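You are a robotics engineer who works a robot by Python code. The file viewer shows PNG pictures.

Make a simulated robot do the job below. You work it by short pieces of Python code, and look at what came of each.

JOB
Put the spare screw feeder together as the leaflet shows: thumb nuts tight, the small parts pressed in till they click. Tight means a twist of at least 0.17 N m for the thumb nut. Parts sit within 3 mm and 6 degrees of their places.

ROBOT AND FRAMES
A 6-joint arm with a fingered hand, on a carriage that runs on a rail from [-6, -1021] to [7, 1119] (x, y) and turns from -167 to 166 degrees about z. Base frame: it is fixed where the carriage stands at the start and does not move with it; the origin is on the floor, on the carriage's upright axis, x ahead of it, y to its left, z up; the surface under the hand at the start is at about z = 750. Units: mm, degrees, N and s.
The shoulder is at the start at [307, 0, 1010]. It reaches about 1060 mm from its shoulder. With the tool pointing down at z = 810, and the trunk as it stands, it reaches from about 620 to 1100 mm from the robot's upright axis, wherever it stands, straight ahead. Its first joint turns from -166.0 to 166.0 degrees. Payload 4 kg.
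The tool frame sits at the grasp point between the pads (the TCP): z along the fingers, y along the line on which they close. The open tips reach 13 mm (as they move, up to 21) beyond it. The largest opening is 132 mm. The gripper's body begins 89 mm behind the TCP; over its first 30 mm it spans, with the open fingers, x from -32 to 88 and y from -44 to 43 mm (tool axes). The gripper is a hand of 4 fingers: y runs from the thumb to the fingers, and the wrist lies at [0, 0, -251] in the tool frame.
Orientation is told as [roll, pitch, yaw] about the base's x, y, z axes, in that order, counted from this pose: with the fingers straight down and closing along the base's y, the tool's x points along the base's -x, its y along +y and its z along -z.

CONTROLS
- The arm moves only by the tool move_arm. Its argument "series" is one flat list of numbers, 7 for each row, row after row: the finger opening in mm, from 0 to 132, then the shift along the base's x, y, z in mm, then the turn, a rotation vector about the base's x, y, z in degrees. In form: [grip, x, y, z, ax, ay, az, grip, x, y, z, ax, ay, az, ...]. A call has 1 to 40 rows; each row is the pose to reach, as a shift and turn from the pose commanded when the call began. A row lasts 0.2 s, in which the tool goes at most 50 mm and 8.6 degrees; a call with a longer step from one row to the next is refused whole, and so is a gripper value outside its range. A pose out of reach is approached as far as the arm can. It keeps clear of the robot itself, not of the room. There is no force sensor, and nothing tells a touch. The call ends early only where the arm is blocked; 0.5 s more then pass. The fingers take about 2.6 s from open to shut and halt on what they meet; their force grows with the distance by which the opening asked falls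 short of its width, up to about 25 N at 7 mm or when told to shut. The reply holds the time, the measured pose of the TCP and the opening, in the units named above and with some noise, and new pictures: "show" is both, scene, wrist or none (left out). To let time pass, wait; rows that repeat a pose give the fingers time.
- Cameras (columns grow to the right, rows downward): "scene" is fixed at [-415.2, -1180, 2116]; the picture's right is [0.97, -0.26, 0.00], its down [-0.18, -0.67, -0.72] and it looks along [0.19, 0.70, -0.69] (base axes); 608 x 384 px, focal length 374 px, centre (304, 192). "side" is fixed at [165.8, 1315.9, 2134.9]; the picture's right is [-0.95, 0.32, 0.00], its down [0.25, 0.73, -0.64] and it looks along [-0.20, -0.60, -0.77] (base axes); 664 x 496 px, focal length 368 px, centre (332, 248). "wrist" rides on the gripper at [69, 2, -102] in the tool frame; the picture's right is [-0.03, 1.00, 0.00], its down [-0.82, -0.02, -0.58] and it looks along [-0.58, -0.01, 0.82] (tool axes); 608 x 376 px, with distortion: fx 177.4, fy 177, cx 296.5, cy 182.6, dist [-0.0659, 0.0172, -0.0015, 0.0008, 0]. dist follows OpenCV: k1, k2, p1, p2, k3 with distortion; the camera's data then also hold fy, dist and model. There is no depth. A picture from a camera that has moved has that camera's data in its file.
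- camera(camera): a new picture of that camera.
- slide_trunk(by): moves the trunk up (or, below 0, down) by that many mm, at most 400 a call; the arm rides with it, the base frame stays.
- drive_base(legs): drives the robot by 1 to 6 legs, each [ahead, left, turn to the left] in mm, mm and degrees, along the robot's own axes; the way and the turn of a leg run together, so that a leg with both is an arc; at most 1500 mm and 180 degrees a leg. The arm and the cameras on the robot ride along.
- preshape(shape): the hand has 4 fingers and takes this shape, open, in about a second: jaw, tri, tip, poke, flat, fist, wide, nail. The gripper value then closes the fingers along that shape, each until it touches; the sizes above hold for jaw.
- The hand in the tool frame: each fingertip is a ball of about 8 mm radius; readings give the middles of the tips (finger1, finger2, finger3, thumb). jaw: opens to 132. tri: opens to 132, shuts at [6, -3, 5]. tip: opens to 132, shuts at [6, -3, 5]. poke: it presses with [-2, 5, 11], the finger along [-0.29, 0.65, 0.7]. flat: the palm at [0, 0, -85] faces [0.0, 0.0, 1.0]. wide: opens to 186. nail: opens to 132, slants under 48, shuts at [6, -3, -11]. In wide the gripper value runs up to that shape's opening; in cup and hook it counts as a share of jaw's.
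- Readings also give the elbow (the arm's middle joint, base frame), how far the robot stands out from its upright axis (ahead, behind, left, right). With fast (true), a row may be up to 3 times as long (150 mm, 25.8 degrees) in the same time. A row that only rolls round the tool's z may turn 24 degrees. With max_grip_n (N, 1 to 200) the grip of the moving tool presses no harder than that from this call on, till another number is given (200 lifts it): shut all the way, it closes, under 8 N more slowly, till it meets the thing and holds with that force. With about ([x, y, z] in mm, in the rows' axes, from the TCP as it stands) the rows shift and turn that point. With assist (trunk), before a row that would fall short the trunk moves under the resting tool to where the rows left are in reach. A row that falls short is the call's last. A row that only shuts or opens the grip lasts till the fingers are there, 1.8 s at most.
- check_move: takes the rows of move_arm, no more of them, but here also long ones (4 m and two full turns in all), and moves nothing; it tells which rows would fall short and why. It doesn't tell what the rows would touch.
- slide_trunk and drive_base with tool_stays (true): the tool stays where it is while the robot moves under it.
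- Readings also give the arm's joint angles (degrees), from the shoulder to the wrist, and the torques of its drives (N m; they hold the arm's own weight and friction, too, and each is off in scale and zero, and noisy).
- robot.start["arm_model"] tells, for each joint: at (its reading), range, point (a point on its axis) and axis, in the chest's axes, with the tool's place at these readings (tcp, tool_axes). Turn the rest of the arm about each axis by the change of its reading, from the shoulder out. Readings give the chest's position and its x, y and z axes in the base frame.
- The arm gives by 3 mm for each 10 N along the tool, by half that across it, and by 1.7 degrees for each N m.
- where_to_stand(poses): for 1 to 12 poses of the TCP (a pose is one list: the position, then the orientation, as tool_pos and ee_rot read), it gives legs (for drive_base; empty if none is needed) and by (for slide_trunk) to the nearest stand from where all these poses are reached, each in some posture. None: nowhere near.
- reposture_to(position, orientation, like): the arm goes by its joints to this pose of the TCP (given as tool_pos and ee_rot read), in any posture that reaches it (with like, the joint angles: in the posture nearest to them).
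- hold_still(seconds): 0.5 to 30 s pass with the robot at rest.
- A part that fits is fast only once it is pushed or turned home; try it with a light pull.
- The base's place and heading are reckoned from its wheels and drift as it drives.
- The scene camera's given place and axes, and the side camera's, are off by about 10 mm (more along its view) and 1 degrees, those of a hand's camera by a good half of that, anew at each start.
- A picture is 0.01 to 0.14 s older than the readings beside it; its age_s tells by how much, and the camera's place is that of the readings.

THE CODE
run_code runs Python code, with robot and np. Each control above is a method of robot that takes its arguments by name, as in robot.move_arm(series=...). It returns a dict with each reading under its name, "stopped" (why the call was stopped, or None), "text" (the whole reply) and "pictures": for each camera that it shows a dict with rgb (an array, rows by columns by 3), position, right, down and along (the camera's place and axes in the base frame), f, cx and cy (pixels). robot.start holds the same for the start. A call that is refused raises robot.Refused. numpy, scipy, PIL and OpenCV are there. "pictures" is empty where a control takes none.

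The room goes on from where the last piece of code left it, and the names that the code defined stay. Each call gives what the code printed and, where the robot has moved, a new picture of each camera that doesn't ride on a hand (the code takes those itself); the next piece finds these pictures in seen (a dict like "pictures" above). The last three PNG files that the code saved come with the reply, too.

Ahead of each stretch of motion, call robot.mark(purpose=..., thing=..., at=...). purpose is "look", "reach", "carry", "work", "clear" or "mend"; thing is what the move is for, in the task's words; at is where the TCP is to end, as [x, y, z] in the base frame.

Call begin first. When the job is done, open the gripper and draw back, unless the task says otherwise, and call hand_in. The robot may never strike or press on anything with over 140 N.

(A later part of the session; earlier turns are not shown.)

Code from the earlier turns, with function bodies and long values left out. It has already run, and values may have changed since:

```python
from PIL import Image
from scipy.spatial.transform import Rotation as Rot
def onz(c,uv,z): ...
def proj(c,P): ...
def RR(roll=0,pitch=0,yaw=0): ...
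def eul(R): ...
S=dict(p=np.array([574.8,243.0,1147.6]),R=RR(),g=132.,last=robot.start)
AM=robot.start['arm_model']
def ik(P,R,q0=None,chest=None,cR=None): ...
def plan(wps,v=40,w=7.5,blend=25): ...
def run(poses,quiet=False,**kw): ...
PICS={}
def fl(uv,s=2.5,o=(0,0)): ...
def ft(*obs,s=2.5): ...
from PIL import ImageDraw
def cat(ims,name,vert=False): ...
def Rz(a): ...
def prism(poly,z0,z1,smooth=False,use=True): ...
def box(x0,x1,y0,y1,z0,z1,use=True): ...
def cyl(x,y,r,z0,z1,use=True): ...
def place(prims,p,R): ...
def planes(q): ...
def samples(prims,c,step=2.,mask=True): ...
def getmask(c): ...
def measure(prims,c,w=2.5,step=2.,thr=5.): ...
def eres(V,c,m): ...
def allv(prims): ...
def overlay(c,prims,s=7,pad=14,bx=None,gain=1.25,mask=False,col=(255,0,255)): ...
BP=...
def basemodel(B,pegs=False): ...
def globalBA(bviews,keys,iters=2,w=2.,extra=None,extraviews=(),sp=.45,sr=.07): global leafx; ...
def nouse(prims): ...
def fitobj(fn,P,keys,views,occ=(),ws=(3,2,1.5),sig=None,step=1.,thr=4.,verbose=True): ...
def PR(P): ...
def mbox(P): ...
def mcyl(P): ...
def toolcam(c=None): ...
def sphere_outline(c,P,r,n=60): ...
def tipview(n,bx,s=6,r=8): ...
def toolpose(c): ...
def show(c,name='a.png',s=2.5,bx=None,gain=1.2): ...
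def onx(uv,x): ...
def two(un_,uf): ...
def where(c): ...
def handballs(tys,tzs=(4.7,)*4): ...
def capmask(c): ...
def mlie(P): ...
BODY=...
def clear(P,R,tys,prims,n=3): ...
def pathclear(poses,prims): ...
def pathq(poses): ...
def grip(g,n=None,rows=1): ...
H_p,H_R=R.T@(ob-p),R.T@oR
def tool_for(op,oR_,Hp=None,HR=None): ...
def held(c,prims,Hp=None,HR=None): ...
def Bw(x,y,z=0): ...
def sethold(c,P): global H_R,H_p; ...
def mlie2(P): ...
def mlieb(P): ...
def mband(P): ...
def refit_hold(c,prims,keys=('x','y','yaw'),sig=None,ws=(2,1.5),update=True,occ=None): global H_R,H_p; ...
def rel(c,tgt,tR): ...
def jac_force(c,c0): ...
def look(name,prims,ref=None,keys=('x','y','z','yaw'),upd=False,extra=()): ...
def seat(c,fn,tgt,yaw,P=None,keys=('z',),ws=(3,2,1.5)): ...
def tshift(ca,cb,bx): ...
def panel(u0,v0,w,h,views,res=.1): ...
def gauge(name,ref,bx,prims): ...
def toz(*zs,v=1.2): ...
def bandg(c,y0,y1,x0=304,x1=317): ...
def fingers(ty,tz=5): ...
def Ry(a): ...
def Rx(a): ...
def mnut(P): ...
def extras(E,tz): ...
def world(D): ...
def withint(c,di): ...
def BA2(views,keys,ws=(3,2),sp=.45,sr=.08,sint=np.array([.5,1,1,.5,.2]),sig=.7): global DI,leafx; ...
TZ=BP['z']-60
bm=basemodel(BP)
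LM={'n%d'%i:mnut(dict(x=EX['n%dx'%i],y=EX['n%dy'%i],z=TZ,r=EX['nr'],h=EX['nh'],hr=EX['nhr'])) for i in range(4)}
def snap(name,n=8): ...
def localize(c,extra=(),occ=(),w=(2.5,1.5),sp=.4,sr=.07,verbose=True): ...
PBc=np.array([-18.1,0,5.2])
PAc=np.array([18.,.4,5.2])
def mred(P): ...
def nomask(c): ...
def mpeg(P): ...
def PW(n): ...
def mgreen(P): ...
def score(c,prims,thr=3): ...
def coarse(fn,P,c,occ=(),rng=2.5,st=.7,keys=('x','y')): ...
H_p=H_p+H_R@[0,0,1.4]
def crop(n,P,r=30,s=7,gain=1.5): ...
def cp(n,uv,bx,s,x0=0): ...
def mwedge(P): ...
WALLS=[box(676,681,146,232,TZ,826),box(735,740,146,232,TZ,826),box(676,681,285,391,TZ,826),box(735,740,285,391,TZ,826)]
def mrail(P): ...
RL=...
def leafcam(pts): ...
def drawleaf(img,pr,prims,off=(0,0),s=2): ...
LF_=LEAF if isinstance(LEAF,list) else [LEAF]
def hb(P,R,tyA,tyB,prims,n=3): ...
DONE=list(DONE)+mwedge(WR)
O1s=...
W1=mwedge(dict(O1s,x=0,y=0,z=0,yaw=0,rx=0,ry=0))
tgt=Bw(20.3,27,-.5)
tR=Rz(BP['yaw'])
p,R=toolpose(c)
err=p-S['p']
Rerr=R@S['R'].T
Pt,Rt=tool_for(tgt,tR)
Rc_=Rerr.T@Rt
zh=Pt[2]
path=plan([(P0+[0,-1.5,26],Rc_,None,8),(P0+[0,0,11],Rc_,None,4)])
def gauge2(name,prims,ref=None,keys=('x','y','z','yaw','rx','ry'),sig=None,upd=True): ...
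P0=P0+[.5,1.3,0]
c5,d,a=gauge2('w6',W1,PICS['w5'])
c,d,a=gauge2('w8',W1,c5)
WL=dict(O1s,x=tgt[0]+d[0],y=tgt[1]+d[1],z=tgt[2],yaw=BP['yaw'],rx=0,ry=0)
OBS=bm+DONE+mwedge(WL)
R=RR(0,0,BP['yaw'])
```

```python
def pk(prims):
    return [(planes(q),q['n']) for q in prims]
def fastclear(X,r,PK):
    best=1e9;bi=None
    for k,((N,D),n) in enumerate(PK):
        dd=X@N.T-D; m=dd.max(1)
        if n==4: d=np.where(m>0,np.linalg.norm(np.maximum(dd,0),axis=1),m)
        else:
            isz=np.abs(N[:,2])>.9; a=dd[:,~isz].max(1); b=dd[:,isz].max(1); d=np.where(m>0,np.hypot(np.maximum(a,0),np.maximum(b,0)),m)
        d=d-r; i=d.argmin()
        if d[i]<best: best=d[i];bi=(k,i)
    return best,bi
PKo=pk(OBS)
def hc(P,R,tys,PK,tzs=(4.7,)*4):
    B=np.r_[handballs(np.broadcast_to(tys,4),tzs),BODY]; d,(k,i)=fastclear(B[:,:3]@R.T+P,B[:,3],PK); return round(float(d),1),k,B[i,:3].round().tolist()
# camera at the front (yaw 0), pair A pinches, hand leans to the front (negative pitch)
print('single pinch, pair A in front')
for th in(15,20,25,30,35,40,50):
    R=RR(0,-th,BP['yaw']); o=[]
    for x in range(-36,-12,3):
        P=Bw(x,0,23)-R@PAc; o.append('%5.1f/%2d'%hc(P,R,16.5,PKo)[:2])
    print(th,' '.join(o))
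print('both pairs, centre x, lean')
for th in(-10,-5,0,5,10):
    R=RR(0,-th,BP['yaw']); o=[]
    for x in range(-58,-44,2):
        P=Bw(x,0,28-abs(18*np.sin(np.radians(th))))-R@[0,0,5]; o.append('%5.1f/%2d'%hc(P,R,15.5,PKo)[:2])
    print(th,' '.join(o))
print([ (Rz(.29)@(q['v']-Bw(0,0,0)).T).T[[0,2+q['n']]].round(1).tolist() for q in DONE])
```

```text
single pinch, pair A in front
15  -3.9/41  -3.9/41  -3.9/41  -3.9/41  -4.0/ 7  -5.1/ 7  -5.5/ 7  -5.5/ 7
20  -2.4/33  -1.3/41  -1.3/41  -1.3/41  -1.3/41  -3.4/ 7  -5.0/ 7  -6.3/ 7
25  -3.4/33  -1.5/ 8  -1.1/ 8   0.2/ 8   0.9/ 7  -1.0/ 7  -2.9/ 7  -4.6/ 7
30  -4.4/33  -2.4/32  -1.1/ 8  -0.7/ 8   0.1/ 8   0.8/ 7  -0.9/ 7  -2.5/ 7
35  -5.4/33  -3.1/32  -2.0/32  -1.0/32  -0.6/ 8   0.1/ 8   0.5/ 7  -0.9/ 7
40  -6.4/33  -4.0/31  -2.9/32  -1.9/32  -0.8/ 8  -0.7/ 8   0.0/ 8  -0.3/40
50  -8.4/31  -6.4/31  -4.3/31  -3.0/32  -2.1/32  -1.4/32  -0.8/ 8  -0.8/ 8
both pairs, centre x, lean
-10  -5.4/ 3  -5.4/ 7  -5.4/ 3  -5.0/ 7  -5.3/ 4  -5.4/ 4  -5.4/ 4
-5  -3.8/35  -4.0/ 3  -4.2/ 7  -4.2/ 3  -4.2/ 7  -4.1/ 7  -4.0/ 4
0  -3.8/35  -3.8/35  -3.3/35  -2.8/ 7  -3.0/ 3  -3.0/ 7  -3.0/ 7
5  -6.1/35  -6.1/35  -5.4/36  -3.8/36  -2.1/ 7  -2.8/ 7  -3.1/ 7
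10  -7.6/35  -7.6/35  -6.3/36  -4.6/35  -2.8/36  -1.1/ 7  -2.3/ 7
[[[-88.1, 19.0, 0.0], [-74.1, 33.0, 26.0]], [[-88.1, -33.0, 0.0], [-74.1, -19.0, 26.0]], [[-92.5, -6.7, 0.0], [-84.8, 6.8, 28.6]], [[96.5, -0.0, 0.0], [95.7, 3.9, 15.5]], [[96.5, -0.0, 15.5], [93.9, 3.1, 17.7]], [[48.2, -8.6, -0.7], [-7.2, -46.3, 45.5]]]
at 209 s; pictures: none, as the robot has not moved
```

```python
for h in(26,28.5):
  print('h',h,'x:',list(range(-39,-11,3)))
  for th in(-45,-35,-25,10,15,20,25,30,35,40):
    R=RR(0,-th,BP['yaw']); o=[]
    for x in range(-39,-11,3):
        P=Bw(x,0,h)-R@PAc; a=hc(P,R,15.5,PKo); b=hc(P,R,[12.5,9,9,12.5],PKo); o.append('%4.1f/%4.1f/%2d'%(b[0],a[0],a[1]))
    print('%3d'%th,' '.join(o))
for i in(3,7,8,31,32,33,34): print(i,(Rz(.29)@(OBS[i]['v']-Bw(0,0,0)).T).T.mean(0).round(1))
```

```text
h 26 x: [-39, -36, -33, -30, -27, -24, -21, -18, -15, -12]
-45 -22.6/-19.6/41 -24.3/-20.7/41 -24.3/-21.1/41 -25.5/-22.1/41 -25.5/-22.1/41 -25.5/-22.1/41 -25.5/-22.1/41 -25.5/-22.1/41 -25.5/-22.1/41 -25.5/-22.1/41
-35 -19.4/-20.5/41 -20.2/-20.7/41 -21.8/-22.1/41 -22.9/-24.1/41 -22.9/-24.8/41 -22.9/-24.8/41 -22.9/-24.8/41 -22.9/-24.8/41 -22.9/-24.8/41 -22.9/-24.8/41
-25 -16.6/-17.4/41 -17.3/-19.0/41 -17.6/-19.8/41 -17.6/-20.8/41 -17.6/-20.8/41 -17.6/-20.8/41 -17.6/-20.8/40 -17.7/-20.8/40 -17.7/-20.8/40 -17.7/-20.8/40
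 10 -1.9/-3.5/41 -0.2/-3.5/41 -0.2/-3.5/41 -1.1/-3.5/41 -2.6/-3.8/ 7 -3.0/-4.4/ 7 -3.0/-4.4/ 7 -2.9/-4.3/ 7 -3.0/-4.4/ 8 -3.5/-4.4/ 8
 15 -3.7/-2.5/33 -1.4/-0.8/41  1.2/-0.8/41  1.6/-0.8/41 -0.6/-1.5/ 7 -2.3/-3.5/ 7 -3.0/-4.6/ 7 -3.1/-4.6/ 7 -3.1/-4.6/ 7 -3.4/-4.4/ 8
 20 -5.4/-3.7/32 -3.4/-1.8/32 -1.0/ 0.3/32  1.6/ 1.8/41  2.2/ 1.3/ 7 -0.1/-0.9/ 7 -1.9/-3.1/ 7 -3.2/-4.4/ 7 -3.9/-4.7/ 7 -3.9/-4.7/ 7
 25 -6.7/-4.8/32 -5.1/-3.2/32 -3.0/-1.6/32 -0.5/ 0.6/32  2.1/ 2.3/ 8  2.5/ 1.4/ 7  0.4/-0.6/ 7 -1.5/-2.6/ 7 -3.4/-4.2/ 7 -4.6/-5.2/ 7
 30 -7.7/-5.4/32 -6.2/-4.1/32 -4.6/-3.0/32 -2.4/-1.2/32 -0.3/ 1.1/32  1.8/ 2.4/ 8  2.6/ 1.3/ 7  0.8/-0.5/ 7 -1.2/-2.2/ 7 -3.3/-4.0/ 7
 35 -8.2/-6.2/32 -6.9/-5.0/32 -5.8/-3.8/32 -4.0/-2.5/32 -2.5/-0.8/32 -0.6/ 0.7/32  1.7/ 2.3/ 8  2.5/ 1.0/ 7 -0.3/-0.5/ 7 -3.3/-3.3/40
 40 -8.4/-7.2/32 -7.8/-5.5/32 -6.5/-4.3/32 -5.3/-3.5/32 -4.2/-2.3/32 -2.6/-1.1/32 -0.4/ 0.6/32  1.3/ 1.8/ 9 -0.3/-0.3/40 -3.3/-3.3/40
h 28.5 x: [-39, -36, -33, -30, -27, -24, -21, -18, -15, -12]
-45 -22.2/-19.6/41 -22.2/-20.7/41 -24.2/-21.1/41 -24.2/-22.1/41 -24.2/-22.8/40 -24.2/-22.8/40 -24.2/-22.8/40 -24.3/-22.8/40 -24.3/-22.8/40 -24.3/-22.8/40
-35 -18.0/-19.6/40 -18.8/-19.8/41 -20.6/-22.1/41 -20.8/-22.8/41 -20.8/-23.5/41 -20.8/-23.6/41 -20.8/-23.6/41 -20.8/-23.6/41 -20.8/-23.6/41 -20.8/-23.6/41
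-25 -15.1/-16.5/40 -15.7/-17.6/41 -15.7/-18.2/41 -15.7/-18.8/41 -15.7/-18.8/41 -15.7/-18.8/41 -15.7/-18.8/41 -15.7/-18.8/41 -15.7/-18.8/41 -15.7/-18.8/41
 10 -1.9/-1.3/41  1.0/-1.3/41  1.3/-1.3/41 -0.6/-1.3/41 -1.9/-2.8/ 7 -2.4/-3.3/ 7 -2.4/-3.3/ 7 -2.2/-3.2/ 7 -2.3/-3.3/ 8 -2.6/-3.3/ 8
 15 -3.6/-2.4/32 -0.8/ 0.1/32  1.9/ 1.3/41  1.8/ 1.0/ 7 -0.3/-1.0/ 7 -1.9/-2.8/ 7 -2.6/-3.7/ 7 -2.7/-3.8/ 7 -2.6/-3.8/ 7 -2.5/-3.6/ 8
 20 -5.2/-3.7/32 -2.6/-1.5/32 -0.3/ 1.0/32  2.2/ 3.3/32  2.2/ 1.3/ 7 -0.0/-0.8/ 7 -1.8/-2.7/ 7 -2.8/-4.1/ 7 -2.9/-4.3/ 7 -2.9/-4.3/ 7
 25 -6.7/-4.8/32 -4.3/-3.0/32 -2.4/-0.8/32 -0.0/ 1.2/32  2.6/ 3.4/ 7  2.5/ 1.4/ 7  0.4/-0.6/ 7 -1.5/-2.6/ 7 -2.8/-4.2/ 7 -3.3/-4.6/ 7
 30 -7.7/-5.4/32 -5.8/-4.1/32 -4.3/-2.5/32 -2.1/-0.8/32  0.4/ 1.4/32  2.9/ 3.1/ 7  2.6/ 1.3/ 7  0.8/-0.5/ 7 -1.2/-2.2/ 7 -2.6/-4.0/ 7
 35 -8.2/-6.2/32 -6.9/-5.0/32 -5.8/-3.7/32 -3.9/-2.4/32 -1.5/-0.5/32  0.4/ 1.8/32  2.6/ 2.7/ 7  2.5/ 1.0/ 7  0.2/-0.5/ 7 -2.4/-3.1/40
 40 -8.4/-7.2/32 -7.8/-5.5/32 -6.5/-4.3/32 -5.3/-3.5/32 -3.3/-1.9/32 -1.9/-0.3/32  0.1/ 1.3/32  2.5/ 2.3/ 7  0.3/-0.1/40 -2.4/-3.1/40
3 [-29.8  50.3  35. ]
7 [-29.8 -50.3  35. ]
8 [-19.9 -50.3  35. ]
31 [-52.   28.1  15.2]
32 [-52.   28.1  40.6]
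33 [-52.  -28.1  15.2]
34 [-52.  -28.1  40.6]
at 209 s; pictures: none, as the robot has not moved
```

```python
RL2=fitobj(mrail,RL,['x','y','yaw','a','b','h'],['w4','w5','o4','o15','w8'],occ=bm+DONE,sig=dict(a=1,b=.5,h=1))
PKp=pk(OBS+WALLS+LF_); op,oR=PR(RL2); nrm=oR@[0,1,0]
for end in(0,180):
  for th,off in((33,6.5),(28,10)):
    for sh in(0,10,15,20,25,30):
        Rr=oR@Rz(end); R=Rr@RR(0,th,180); P=op+nrm*sh+Rr@[-off,0,23.5]-R@PBc
        print(end,th,sh,hc(P,R,19,PKp),eul(R))
cat([overlay('w8',mrail(RL2),s=4),overlay('w4',mrail(RL2),s=4),overlay('o4',mrail(RL2),s=4)],'a.png')
```

```text
x=756.05(0.16) y=49.62(0.11) yaw=-34.79(0.01) a=128.97(0.40) b=10.36(0.02) h=28.83(0.09) | n 2854 med 0.19
0 33 0 (-6.8, 0, [18.0, 36.0, -13.0]) [  0.    33.   145.21]
0 33 10 (-3.4, 0, [18.0, 38.0, -19.0]) [  0.    33.   145.21]
0 33 15 (0.7, 0, [18.0, 38.0, -19.0]) [  0.    33.   145.21]
0 33 20 (5.4, 0, [18.0, 38.0, -19.0]) [  0.    33.   145.21]
0 33 25 (9.9, 0, [18.0, 39.0, -25.0]) [  0.    33.   145.21]
0 33 30 (11.3, 43, [-18.0, -40.0, -70.0]) [  0.    33.   145.21]
0 28 0 (-7.5, 0, [18.0, 38.0, -19.0]) [  0.    28.   145.21]
0 28 10 (-4.2, 0, [18.0, 38.0, -19.0]) [  0.    28.   145.21]
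0 28 15 (0.3, 0, [18.0, 38.0, -19.0]) [  0.    28.   145.21]
0 28 20 (4.8, 0, [18.0, 39.0, -25.0]) [  0.    28.   145.21]
0 28 25 (9.4, 0, [18.0, 39.0, -25.0]) [  0.    28.   145.21]
0 28 30 (14.1, 0, [18.0, 39.0, -25.0]) [  0.    28.   145.21]
180 33 0 (-4.6, 0, [-18.0, -36.0, -13.0]) [ -0.    33.   -34.79]
180 33 10 (1.1, 0, [-18.0, -36.0, -13.0]) [ -0.    33.   -34.79]
180 33 15 (4.5, 0, [-18.0, -36.0, -13.0]) [ -0.    33.   -34.79]
180 33 20 (8.6, 0, [-18.0, -36.0, -13.0]) [ -0.    33.   -34.79]
180 33 25 (13.0, 0, [-18.0, -38.0, -19.0]) [ -0.    33.   -34.79]
180 33 30 (17.4, 0, [-18.0, -38.0, -19.0]) [ -0.    33.   -34.79]
180 28 0 (-3.4, 0, [18.0, -38.0, -19.0]) [ -0.    28.   -34.79]
180 28 10 (2.8, 0, [-18.0, -36.0, -13.0]) [ -0.    28.   -34.79]
180 28 15 (5.9, 0, [-18.0, -36.0, -13.0]) [ -0.    28.   -34.79]
180 28 20 (9.7, 0, [-18.0, -36.0, -13.0]) [ -0.    28.   -34.79]
180 28 25 (13.9, 0, [-18.0, -38.0, -19.0]) [ -0.    28.   -34.79]
180 28 30 (17.7, 0, [18.0, -40.0, -31.0]) [ -0.    28.   -34.79]
at 209 s; pictures: a.png
```

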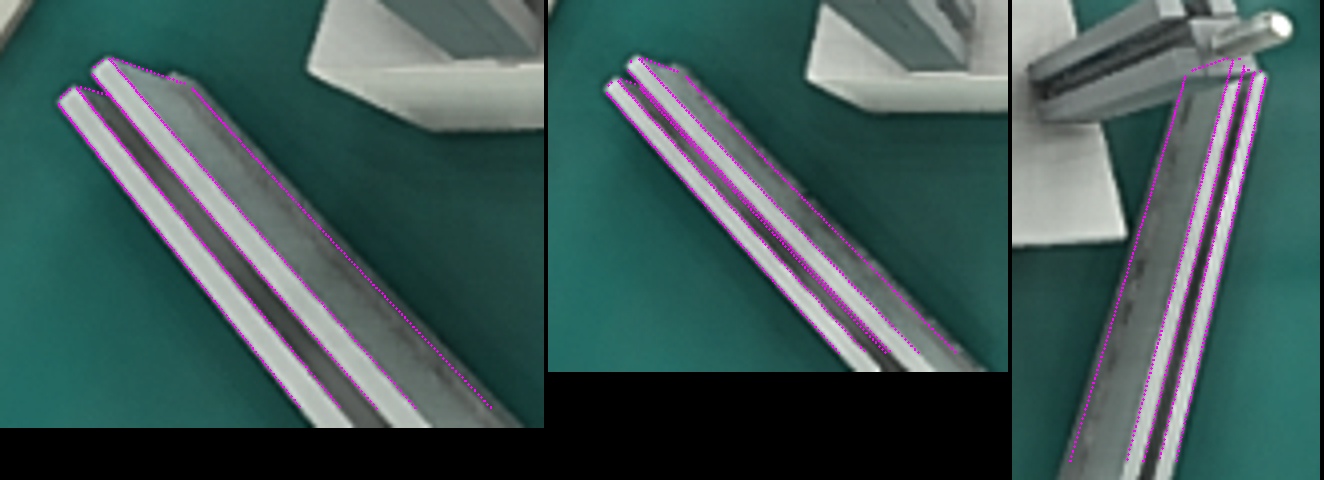

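```python
def mrail(P):
    a,b,g=P['a']/2,P['b']/2,P['g']/2; f=P['fb']/2; return place([box(-a,a,g,b,P['fh'],P['h']),box(-a,a,-b,-g,P['fh'],P['h']),box(-a,a,-f,f,0,P['fh'])],*PR(P))
V_R=['w4','w5','o4','o15','w8','o5','g1','g2','b1','b2','o1']
RL3=fitobj(mrail,dict(RL2,fb=14,fh=9),['x','y','yaw','a','b','h','g','fb','fh'],V_R,occ=bm+DONE+WALLS,sig=dict(a=1,b=.5,h=1))
ims=[]
for v in V_R:
    try: ims.append(overlay(v,mrail(RL3),s=3))
    except Exception as e: print(v,e)
cat([cat(ims[:5],None),cat(ims[5:],None)],'a.png',True)
op,oR=PR(RL3); nrm=oR@[0,1,0]; Rr=oR@Rz(180)
for th,off in((33,6.5),(30,8.5),(28,10),(25,12),(20,15)):
    o=[]
    for roll in(0,-3,3,6):
        R=Rr@Rx(roll)@RR(0,th,180); P=op+nrm*1.+Rr@[-off,0,24]-R@PBc; o.append(hc(P,R,16.3,PKp))
    print(th,off,o)
```

```text
x=756.58(0.08) y=49.89(0.05) yaw=-34.84(0.01) a=130.68(0.18) b=10.35(0.02) h=27.35(0.04) g=3.35(0.02) fb=14.44(0.04) fh=7.52(0.10) | n 5261 med 0.1
33 6.5 [(-2.4, 0, [-18.0, -34.0, -12.0]), (-2.9, 0, [-18.0, -34.0, -12.0]), (-2.0, 0, [-18.0, -34.0, -12.0]), (-1.5, 0, [-18.0, -34.0, -12.0])]
30 8.5 [(-1.4, 0, [-18.0, -34.0, -12.0]), (-2.9, 0, [18.0, -37.0, -24.0]), (-1.0, 0, [-18.0, -34.0, -12.0]), (-0.4, 0, [-18.0, -34.0, -12.0])]
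28 10 [(-0.7, 0, [-18.0, -34.0, -12.0]), (-3.3, 0, [18.0, -37.0, -24.0]), (-0.2, 0, [-18.0, -34.0, -12.0]), (0.4, 0, [-18.0, -34.0, -12.0])]
25 12 [(-1.3, 0, [18.0, -37.0, -24.0]), (-3.9, 0, [18.0, -37.0, -24.0]), (0.8, 0, [-18.0, -34.0, -12.0]), (1.4, 0, [-18.0, -34.0, -12.0])]
20 15 [(-2.2, 0, [18.0, -37.0, -24.0]), (-4.6, 0, [18.0, -37.0, -24.0]), (0.3, 0, [18.0, -37.0, -24.0]), (2.7, 0, [-18.0, -34.0, -12.0])]
at 209 s; pictures: a.png
```

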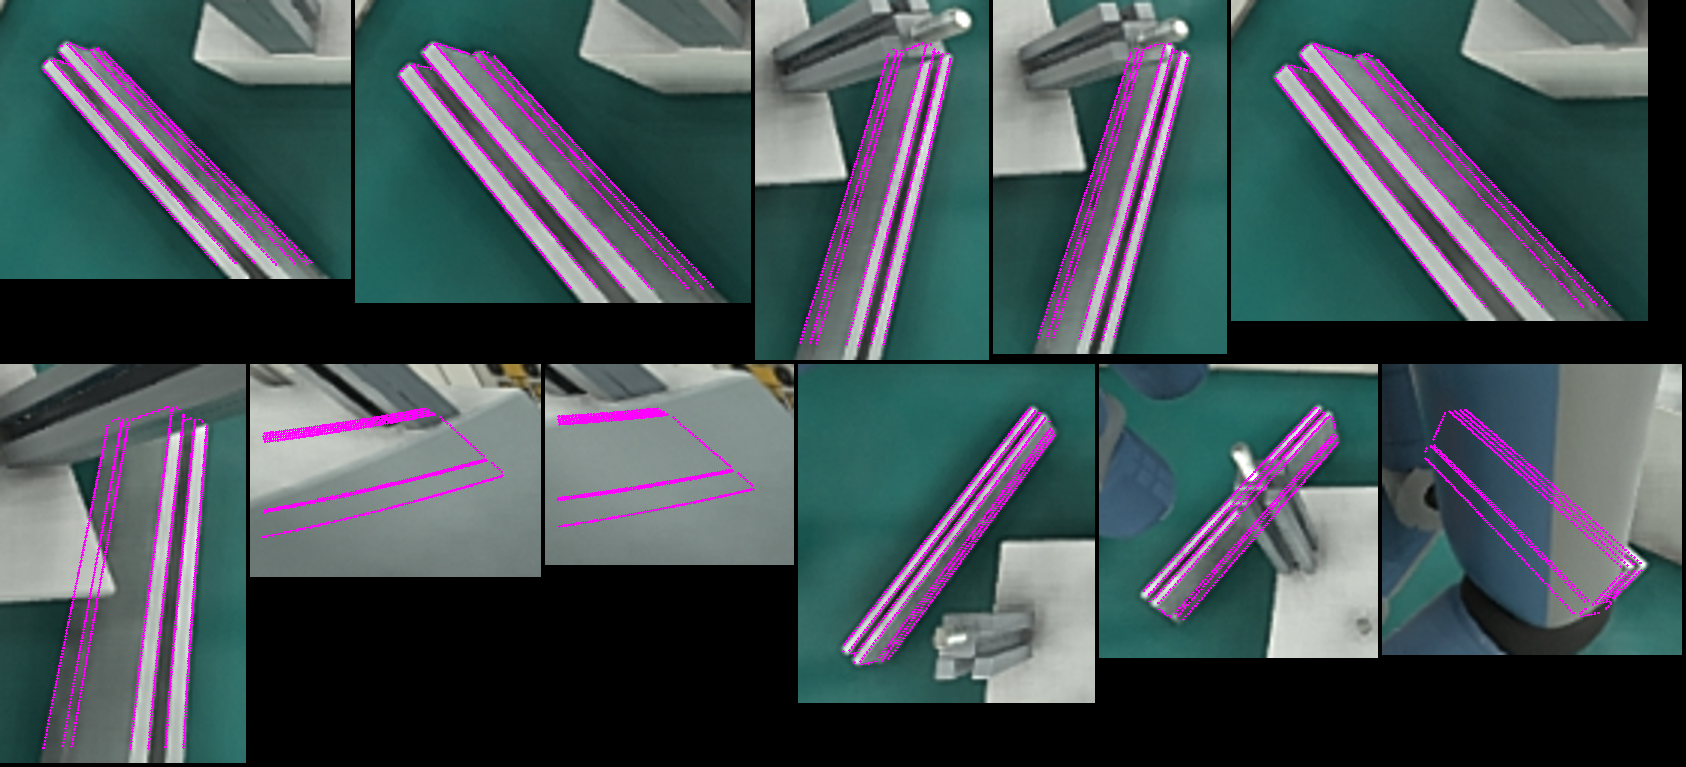

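```python
TH,OFF,HG=28,10.,23.
op,oR=PR(RL3); Rr=oR@Rz(180); Rg=Rr@RR(0,TH,180); Pg=op+nrm*.8+Rr@[-OFF,0,HG]-Rg@PBc; p0=S['p'].copy(); print(Pg,eul(Rg))
def pc(path,PK,f=lambda g:g/2+8.2): return min(hc(P,R,f(g),PK) for P,R,g in path)
Sg=S['g']; S['g']=66
up=plan([(p0+[0,-1.5,8],None,66,5),(p0+[0,-2,45],None,66,10),(p0+[0,-2,75],None,66,20)]); print('up',pc(up,PKo))
Sp=S['p']; S['p']=up[-1][0]
fly=plan([(Pg+[-25,-12,150],RR(0,17,-52),36,30),(Pg+[0,0,100],Rg,18,22),(Pg+[0,0,62],Rg,16,12)]); print('fly',len(fly),pc(fly,PKp)); print(pathq(fly)[[0,-1]].round(1))
S['p']=Sp;S['g']=Sg
Rs=RR(0,TH,180+BP['yaw']); Ps=Bw(-14.85-OFF,0,HG)-Rs@PBc
for dz in(0,2,4,8,15,25,40,60,80): print(dz,hc(Ps+[0,0,dz],Rs,[9,12.5,12.5,9],PKo),hc(Ps+[0,0,dz],Rs,15.5,PKo))
tmp=[(Ps+[0,0,dz]+[dx,0,0],RR(0,TH,yw),0) for dx,dz,yw in((80,110,-60),(60,110,-100),(30,110,-140),(10,110,-165),(0,100,-180),(0,60,-180),(0,30,-180),(0,0,-180))]
print(pathq(tmp).round(1))
```

```text
[754.13  52.56 785.96] [ -0.    28.   -34.84]
up (4.3, 41, [18.0, 41.0, 5.0])
fly 12 (2.6, 10, [18.0, -38.0, -30.0])
[[ 45.1  20.9 110.3  -2.4  50.1   3.5   0. ]
 [ 47.1  48.1  78.9  18.2  75.9 -57.9   0. ]]
0 (1.6, 32, [-18.0, -36.0, -29.0]) (1.0, 4, [18.0, -40.0, -36.0])
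2 (2.1, 32, [-18.0, -36.0, -29.0]) (2.2, 4, [18.0, -40.0, -36.0])
4 (2.9, 32, [-18.0, -36.0, -29.0]) (3.2, 7, [-18.0, 38.0, -30.0])
8 (4.1, 32, [-18.0, -34.0, -23.0]) (3.2, 7, [-18.0, 38.0, -30.0])
15 (4.6, 7, [-18.0, 36.0, -29.0]) (3.2, 7, [-18.0, 38.0, -30.0])
25 (5.6, 7, [-18.0, 34.0, -23.0]) (3.9, 7, [-18.0, 36.0, -24.0])
40 (10.3, 7, [-18.0, 30.0, -11.0]) (8.1, 7, [-18.0, 33.0, -12.0])
60 (19.4, 9, [-18.0, 30.0, -11.0]) (17.4, 9, [-18.0, 33.0, -12.0])
80 (32.0, 9, [-18.0, 30.0, -11.0]) (30.9, 9, [-18.0, 30.0, -9.0])
[[  59.2   31.4   92.    22.9   75.4  -46.4    0. ]
 [  62.2   20.3  110.7   35.2   54.5  -22.1    0. ]
 [  58.8    8.5  128.1   42.5   30.2    8.7    0. ]
 [  52.1    3.2  135.1   25.6   16.1   52.2    0. ]
 [  46.8    2.8  137.6  -12.6   12.   107.2    0. ]
 [  46.8    7.8  140.1  -31.7    4.9  126.5    0. ]
 [  46.8   12.1  141.5 -119.3    3.   214.2    0. ]
 [  46.8   16.7  142.5 -159.8    7.5  254.9    0. ]]
at 209 s; pictures: none, as the robot has not moved
```

```python
ch=np.array(S['last']['chest position'])
for dzt in(-100,-150,-200,-250):
    q=np.array([59,31,0,92,23,75,-46.]); o=[]
    for P,R,g in tmp: q,e=ik(P,R,q,chest=ch+[0,0,dzt]); o.append(np.r_[q[[0,1,3,4,5,6]],e])
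    print(dzt); print(np.array(o)[[3,4,6,7]].round(1))
print(AM['range'] if 'range' in AM else robot.start.get('arm_model'))
```

```text
-100
[[ 52.1  -5.3 126.2  12.8  32.6  66.    0. ]
 [ 46.8  -6.4 128.9  -5.3  29.7  99.5   0. ]
 [ 46.8  -0.5 135.4  -8.7  17.4 103.2   0. ]
 [ 46.8   2.8 137.6 -12.6  12.  107.2   0. ]]
-150
[[ 52.1  -7.9 120.6  10.6  40.6  68.8   0. ]
 [ 46.8  -9.2 123.4  -4.2  38.   98.2   0. ]
 [ 46.8  -4.9 130.9  -5.9  26.2 100.2   0. ]
 [ 46.8  -2.4 133.7  -7.3  21.  101.7   0. ]]
-200
[[ 52.1  -9.4 114.3   9.2  48.3  70.7   0. ]
 [ 46.8 -10.9 117.1  -3.6  45.9  97.4   0. ]
 [ 46.8  -8.2 125.7  -4.6  34.7  98.7   0. ]
 [ 46.8  -6.4 128.9  -5.3  29.7  99.5   0. ]]
-250
[[ 52.1 -10.  107.2   8.3  55.9  72.2   0. ]
 [ 46.8 -11.7 110.2  -3.2  53.6  96.8   0. ]
 [ 46.8 -10.3 119.7  -3.8  42.8  97.7   0. ]
 [ 46.8  -9.2 123.4  -4.2  38.   98.2   0. ]]
[[-164.0, 164.0], [-84.0, 118.0], [0.0, 0.0], [2.0, 147.0], [-164.0, 164.0], [-115.0, 115.0], [-172.0, 172.0]]
at 209 s; pictures: none, as the robot has not moved
```

```python
print(ft(('o4',(918,143)),('w4',(1265,395))), ft(('o4',(750,250)),('w4',(1265,395))))
for z in(880,900,920): print(z,onz(PICS['o4'],fl((750,250),2.5),z),onz(PICS['w4'],fl((1272,392),2.5),z))
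print('bench edge',onz(PICS['w4'],fl((1100,680),2.5),TZ),onz(PICS['w4'],fl((1200,880),2.5),TZ))
sd=seen['side']; 
def onz0(c,uv,z):
    d=np.array(c['along'])+np.array(c['right'])*(uv[0]-c['cx'])/c['f']+np.array(c['down'])*(uv[1]-c['cy'])/c['f']; o=np.array(c['position']); return o+d*(z-o[2])/d[2]
for uv in((207.5,225),(216,211),(268,242)): print(onz0(sd,uv,880))
print(onz0(sd,(188,260),750))
```

```text
(array([564.14, -19.91, 956.31]), [0.6, 0.6]) (array([482.6 , -78.74, 896.07]), [17.1, 17.1])
880 [488.85 -79.5  880.  ] [ 405.42 -121.54  880.  ]
900 [526.95 -78.44 900.  ] [446.74 -94.94 900.  ]
920 [565.05 -77.37 920.  ] [488.05 -68.35 920.  ]
bench edge [476.63 -19.73 749.87] [473.23  68.05 749.87]
[341.99  17.66 880.  ]
[292.52 -63.14 880.  ]
[ 96.71 210.16 880.  ]
[474.21  84.88 750.  ]
at 209 s; pictures: none, as the robot has not moved
```

```python
a=Image.fromarray(seen['side']['rgb']).crop((190,100,420,300)).resize((920,800),Image.BICUBIC); b=Image.fromarray(seen['scene']['rgb']).crop((220,184,420,384)).resize((800,800),Image.BICUBIC); cat([a,b],'a.png')
for uv,z in(((329,131),600),((292,170),600),((281,148),350),((313,143),350),((330,196),0),((348,216),0),((305,173),750),((305,222),350)): print(uv,z,onz0(sd,uv,z).round())
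```

```text
(329, 131) 600 [-572. -946.  600.]
(292, 170) 600 [-201. -597.  600.]
(281, 148) 350 [ -247. -1209.   350.]
(313, 143) 350 [ -513. -1192.   350.]
(330, 196) 0 [-563. -903.    0.]
(348, 216) 0 [-626. -631.    0.]
(305, 173) 750 [-230. -359.  750.]
(305, 222) 350 [-204. -351.  350.]
at 209 s; pictures: a.png
```

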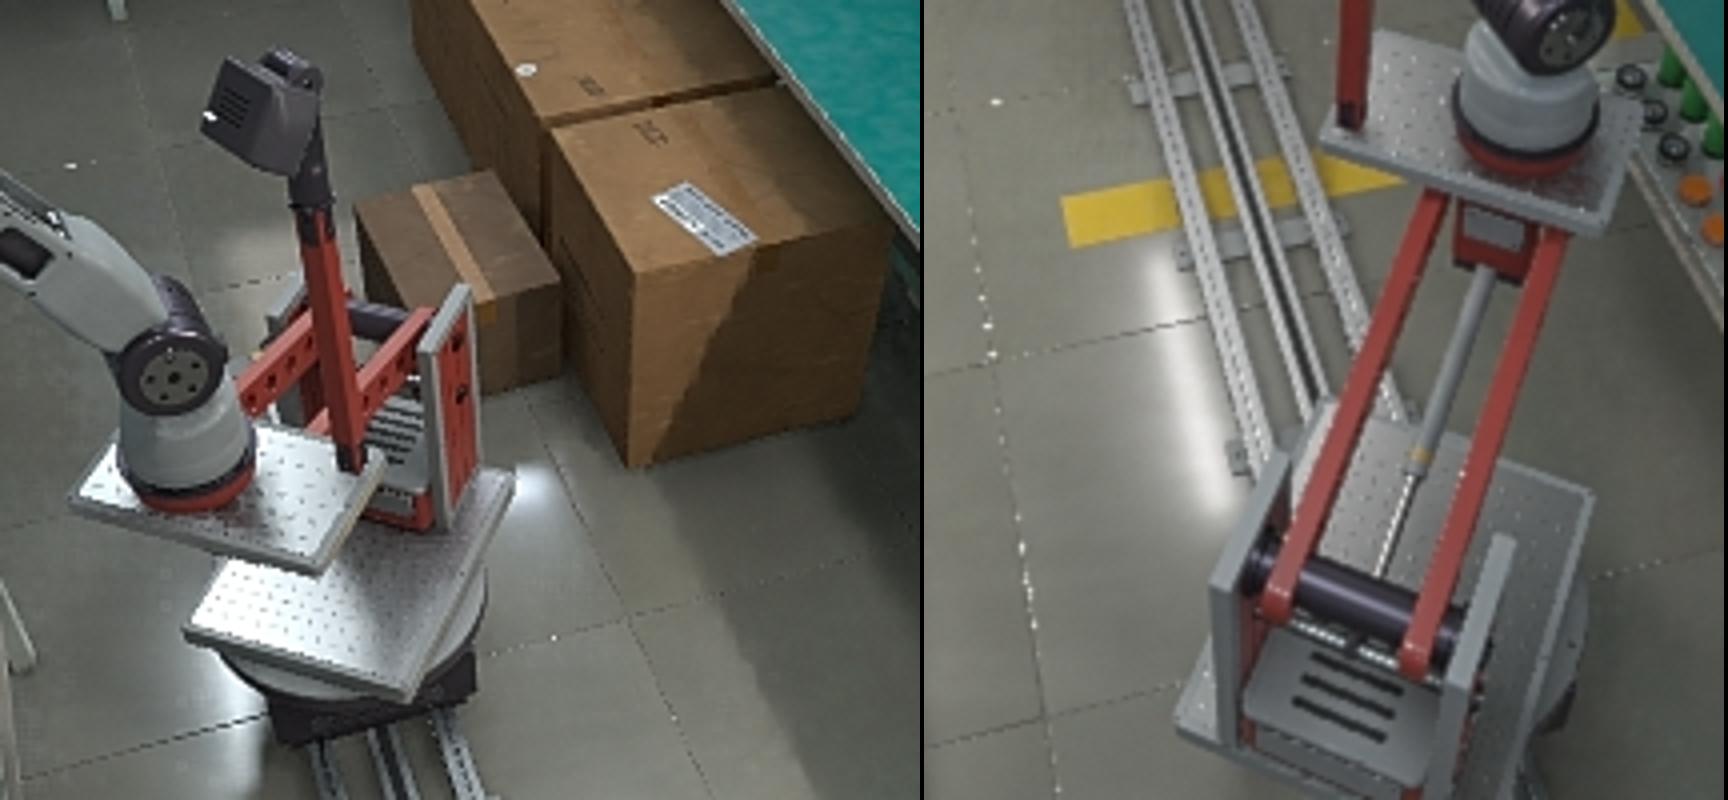

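```python
toz(0,v=2)
p0=S['p'].copy(); robot.mark(purpose='clear',thing='orange wedge',at=(p0+[0,-2,75]).tolist())
grip(66)
run(plan([(p0+[0,-1.5,8],None,66,5),(p0+[0,-2,45],None,66,10),(p0+[0,-2,75],None,66,20)]),quiet=True)
c=snap('w9'); localize(c,occ=mwedge(WL)); WL=fitobj(mwedge,WL,['x','y','z','yaw'],[c],occ=bm+DONE); print(Rz(-BP['yaw'])@(PR(WL)[0]-Bw(0,0,0)))
DONE=list(DONE)+mwedge(WL); LM['pegs']=[q for q in LM['pegs'] if abs((Rz(.29)@(q['v'].mean(0)-Bw(0,0,0)))[1])<5 and (Rz(.29)@(q['v'].mean(0)-Bw(0,0,0)))[0]<60]
robot.mark(purpose='reach',thing='rail',at=Pg.tolist())
fly=plan([(Pg+[-22,-12,150],RR(0,17,-52),36,30),(Pg+[6,3,110],Rg,17,20)]); print(pc(fly,PKp)); r0=run(fly)
r=robot.slide_trunk(by=-180,tool_stays=True); print(r['text']); S['last']=r
S['p']=S['p']+np.array(r['tool_pos'])-np.array(r0['tool_pos'])
c=snap('ra'); localize(c); where(c)
overlay(c,mrail(RL3)+bm+DONE,s=2.5,bx=(0,0,608,376)).save('a.png')
```

```text
t 210.9 pos [665.8, -32.0, 846.8] rot [-0.4, -5.4, -90.8] grip 66.1 | cmd [665.61 -32.66 847.95] [ -0.24  -5.55 -91.05] | q [44.3, 26.7, 0.0, 115.8, -8.4, 39.1, 15.5] stopped: None
tips [[17.3, 41.8, 6.3], [-17.7, 42.0, 4.9], [-17.5, -40.5, 4.9], [17.9, -40.8, 5.5]]
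loc e [ 0.58  0.22  0.06 -0.01 -0.03  0.04] n 992 med 0.19
x=666.91(0.07) y=-17.45(0.13) z=809.07(0.31) yaw=-0.81(0.19) | n 179 med 0.07
[20.7  27.08 -0.8 ]
(17.4, 14, [-18.0, -23.0, 5.0])
t 215.0 pos [759.8, 57.7, 895.5] rot [-0.4, 28.4, -35.0] grip 20.5 | cmd [760.13  55.56 895.96] [ -0.    28.   -34.84] | q [46.7, 46.0, 0.0, 75.1, 17.9, 81.9, -55.6] stopped: None
t: 218.2
tool_pos: [759.2, 58.2, 895.5]
ee_rot: [-0.4, 28.3, -35.1]
grip_width: 17.7
shape: tip
fingertips: [[18.1, 16.4, 5.9], [-18.3, 16.0, 4.9], [-17.4, -16.1, 6.2], [17.9, -16.9, 5.1]]
joint angles: [47.2, 37.9, 0.0, 61.9, 17.9, 102.2, -49.4]
joint torques: [0.67, -24.23, 0.49, -8.01, 0.36, 0.44, -0.11]
elbow: [482.5, -41.8, 1142.7]
trunk travel left (down, up): [-145.0, 483.0]
robot x, y, heading: [-2.5, -321.4, 52.3]
stands out: [1406.0, 820.0, 1116.0, 668.0]
chest position: [192.2, -68.8, 830.7]
chest axes: [[0.6108, 0.7918, 0.0], [-0.7918, 0.6108, 0.0], [0.0, 0.0, 1.0]]
loc e [ 0.34 -0.05  0.21  0.06  0.01  0.09] n 1099 med 0.18
tool [759.44  57.81 895.71] [ -0.35  28.25 -35.  ] err [-0.09  1.74 -0.26] [-0.11  0.38  0.01]
at 218 s; pictures: scene, side, a.png
```

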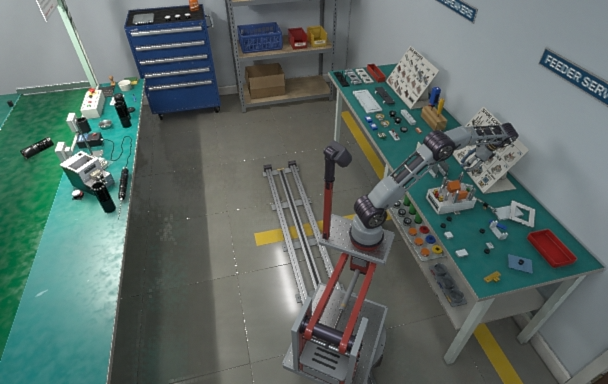

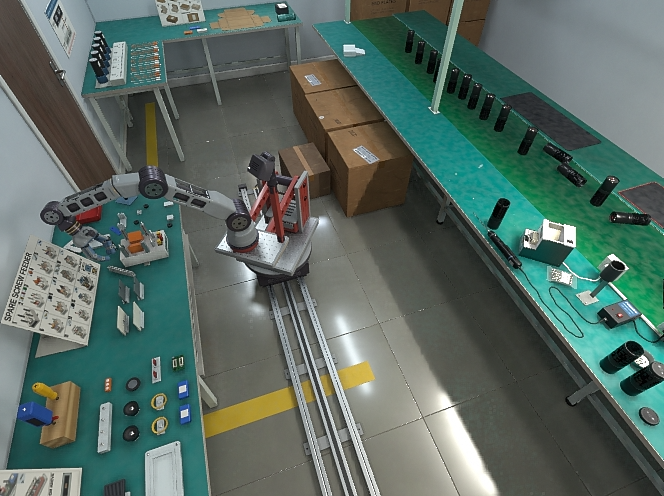

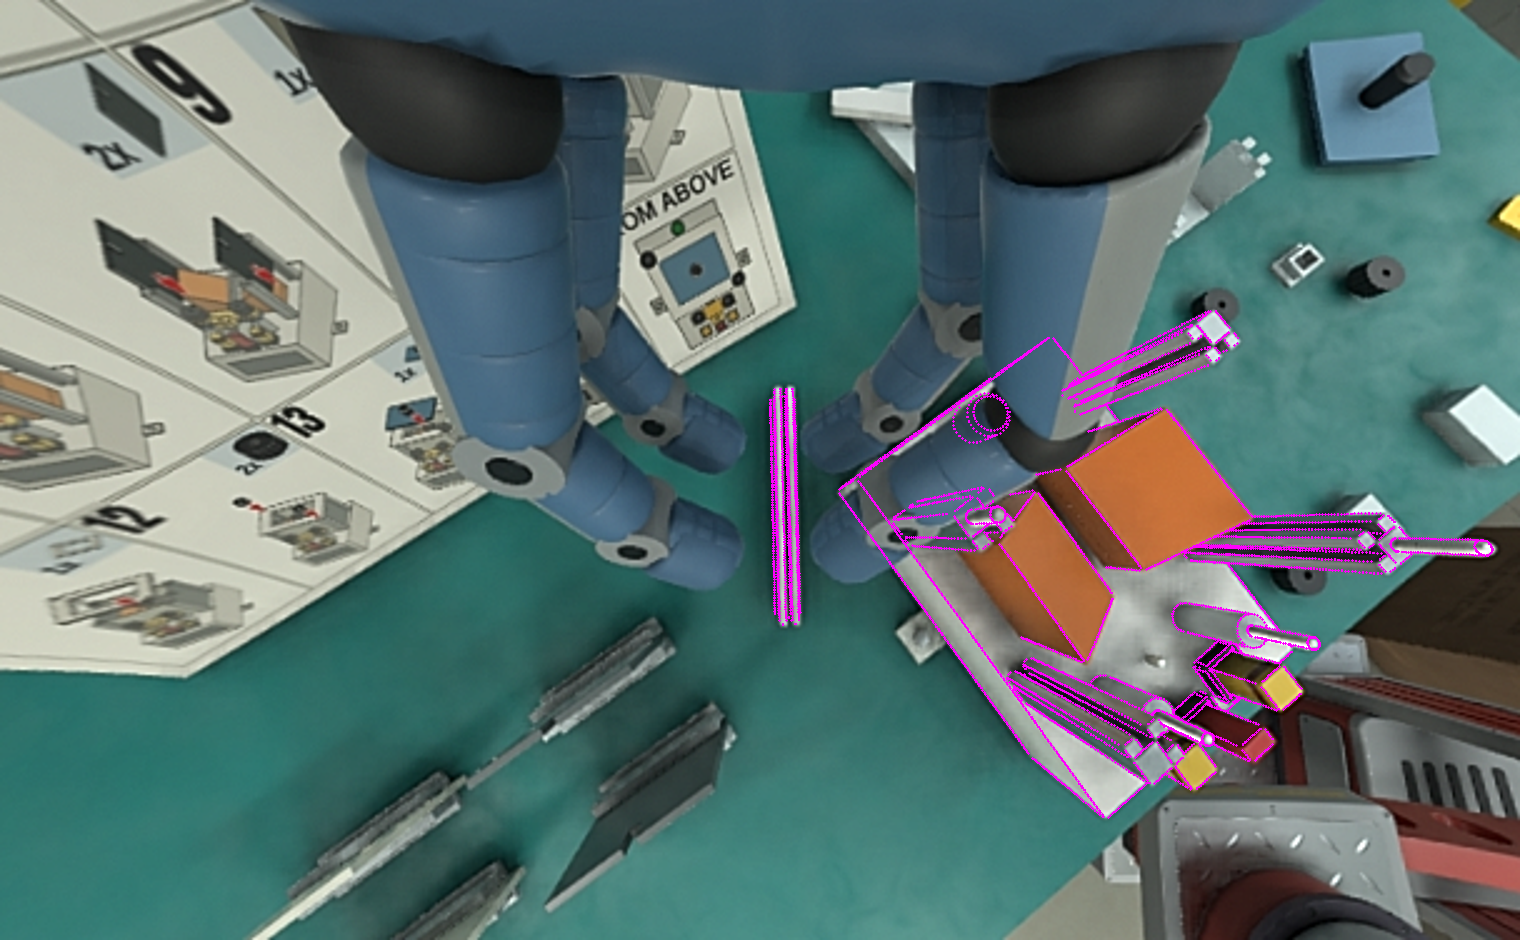

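```python
RL4=fitobj(mrail,RL3,['x','y','yaw','a','b','h','g','fb','fh'],['ra','w4','w5','o4','o15','w8','b1','b2','w9'],occ=bm+DONE+WALLS,sig=dict(a=1,b=.5,h=1))
p,R=toolpose(c); B=handballs([16.3]*4); im=show(c,None,4,(150,110,460,260)); d=ImageDraw.Draw(im)
for b in B[[0,3,6,10,13,21,24,27,31,34,42,45,48,52,55,63,66,69,73,76]]:
    X=p+R@b[:3]; v=X-c['position']; v/=np.linalg.norm(v); e1=np.cross(v,[0,0,1.]);e1/=np.linalg.norm(e1);e2=np.cross(v,e1); t=np.linspace(0,6.3,30)
    uv=(np.array([607,375])-proj(c,X+b[3]*(np.outer(np.cos(t),e1)+np.outer(np.sin(t),e2)))-[150,110]+.5)*4; d.line([tuple(x) for x in uv],fill=(255,0,255))
im.save('a.png')
op,oR=PR(RL4); sv=oR@[1,0,0]; nrm=oR@[0,1,0]; Rr=oR@Rz(180); Rg=Rr@RR(0,TH,180); Pg=op+nrm*.8+Rr@[-OFF,0,HG]-Rg@PBc
PKp=pk(bm+DONE+WALLS+LF_)
for dz in(90,70,50,35,25,15,8,0): print(dz,[hc(Pg+[0,0,dz]+sv*a_+nrm*b_,Rg,16.3,PKp)[:2] for a_,b_ in((0,0),(3,0),(6,0),(6,3),(0,5))])
```

```text
x=756.18(0.08) y=49.79(0.06) yaw=-34.83(0.01) a=130.00(0.20) b=10.35(0.02) h=28.18(0.06) g=3.33(0.02) fb=13.80(0.04) fh=0.11(0.08) | n 6143 med 0.13
90 [(9.0, 14), (9.6, 14), (10.5, 14), (13.2, 14), (13.8, 14)]
70 [(3.6, 10), (4.3, 10), (5.5, 10), (8.2, 10), (8.1, 10)]
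50 [(1.8, 10), (3.6, 10), (5.4, 10), (7.8, 10), (5.8, 10)]
35 [(1.8, 10), (3.6, 10), (5.4, 10), (7.8, 10), (5.8, 10)]
25 [(-0.4, 0), (1.9, 0), (4.3, 0), (5.9, 0), (2.2, 0)]
15 [(-1.2, 0), (1.3, 0), (3.8, 0), (5.5, 0), (1.7, 0)]
8 [(-1.2, 0), (1.3, 0), (-0.2, 0), (2.2, 0), (1.7, 0)]
0 [(-1.5, 0), (-2.6, 0), (-4.1, 0), (-2.2, 0), (1.7, 0)]
at 218 s; pictures: a.png
```

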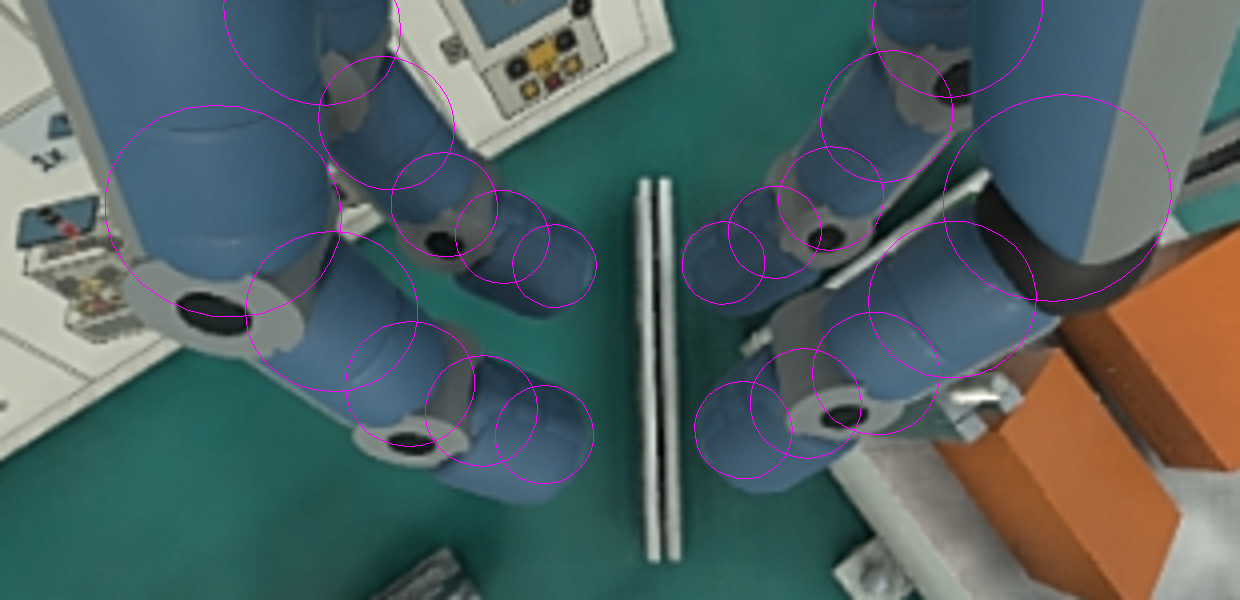

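```python
RL4=fitobj(mrail,dict(RL3,fb=14.4,fh=8,h=28),['x','y','yaw','a','b','h'],['ra','w4','w5','o4','o15','w8','b1','b2','w9'],occ=bm+DONE+WALLS,sig=dict(a=1,b=.5,h=1))
TH,OFF=33,6.5
op,oR=PR(RL4); sv=oR@[1,0,0]; nrm=oR@[0,1,0]; Rr=oR@Rz(180); Rg=Rr@RR(0,TH,180)
for off in(36,42,48,54): print(off,hc(op+Rr@[-off,0,21]-Rg@PBc,Rg,19,PKp))
for sh in(16,20,24): print(sh,[hc(op+nrm*sh+Rr@[-o_,0,23]-Rg@PBc,Rg,19,PKp)[0] for o_ in(45,35,25,15,6.5)])
```

```text
x=756.41(0.08) y=49.88(0.05) yaw=-34.85(0.01) a=130.43(0.18) b=10.37(0.02) h=27.61(0.04) | n 5961 med 0.13
36 (-4.9, 0, [18.0, -36.0, -13.0])
42 (0.1, 0, [18.0, -36.0, -13.0])
48 (5.0, 0, [18.0, -36.0, -13.0])
54 (10.0, 0, [18.0, -36.0, -13.0])
16 [11.6, 4.7, 1.6, 4.1, 5.7]
20 [14.2, 8.3, 5.5, 7.1, 9.1]
24 [17.1, 11.9, 9.4, 10.3, 12.6]
at 218 s; pictures: none, as the robot has not moved
```

```python
p,R=toolpose(c); err=p-S['p']; Rerr=R@S['R'].T
Pg=op+Rr@[-52,0,21]-Rg@PBc; Rc_=Rerr.T@Rg
path=plan([(Pg-err+[0,0,70]-sv*4,Rc_,24,22),(Pg-err+[0,0,35],Rc_,24,12),(Pg-err+[0,0,20],Rc_,24,6)]); print(pc([(a_+err,Rg,g_) for a_,b_,g_ in path],PKp)); print(pathq(path)[-1].round(1))
robot.mark(purpose='reach',thing='rail',at=Pg.tolist())
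run(path); c=snap('rb'); localize(c); where(c); p,R=toolpose(c)
Q=fitobj(mrail,RL4,['x','y','yaw'],[c],occ=bm); op2,oR2=PR(Q); d=oR2.T@(p+R@PBc-op2); print('pinch in rail',d)
overlay(c,mrail(Q)+bm,s=2.5,bx=(0,0,608,376)).save('a.png')
```

```text
(10.3, 0, [18.0, -23.0, 2.0])
[ 51.1  46.9  60.4  19.1  99.4 -55.4   0. ]
t 220.2 pos [788.9, 26.4, 804.9] rot [0.3, 33.0, -34.8] grip 22.4 | cmd [789.05  25.48 805.35] [  0.37  32.75 -34.66] | q [51.0, 47.4, 0.0, 59.9, 19.4, 99.7, -55.1] stopped: None
loc e [ 0.62  0.18 -0.96 -0.01 -0.12 -0.06] n 1557 med 0.22
tool [789.74  26.67 803.84] [  0.41  32.94 -34.74] err [ 0.69  1.19 -1.51] [ 0.13  0.13 -0.1 ]
x=756.95(0.11) y=49.32(0.08) yaw=-34.93(0.02) | n 1186 med 0.29
pinch in rail [52.21  0.28 39.76]
at 220 s; pictures: scene, side, a.png
```

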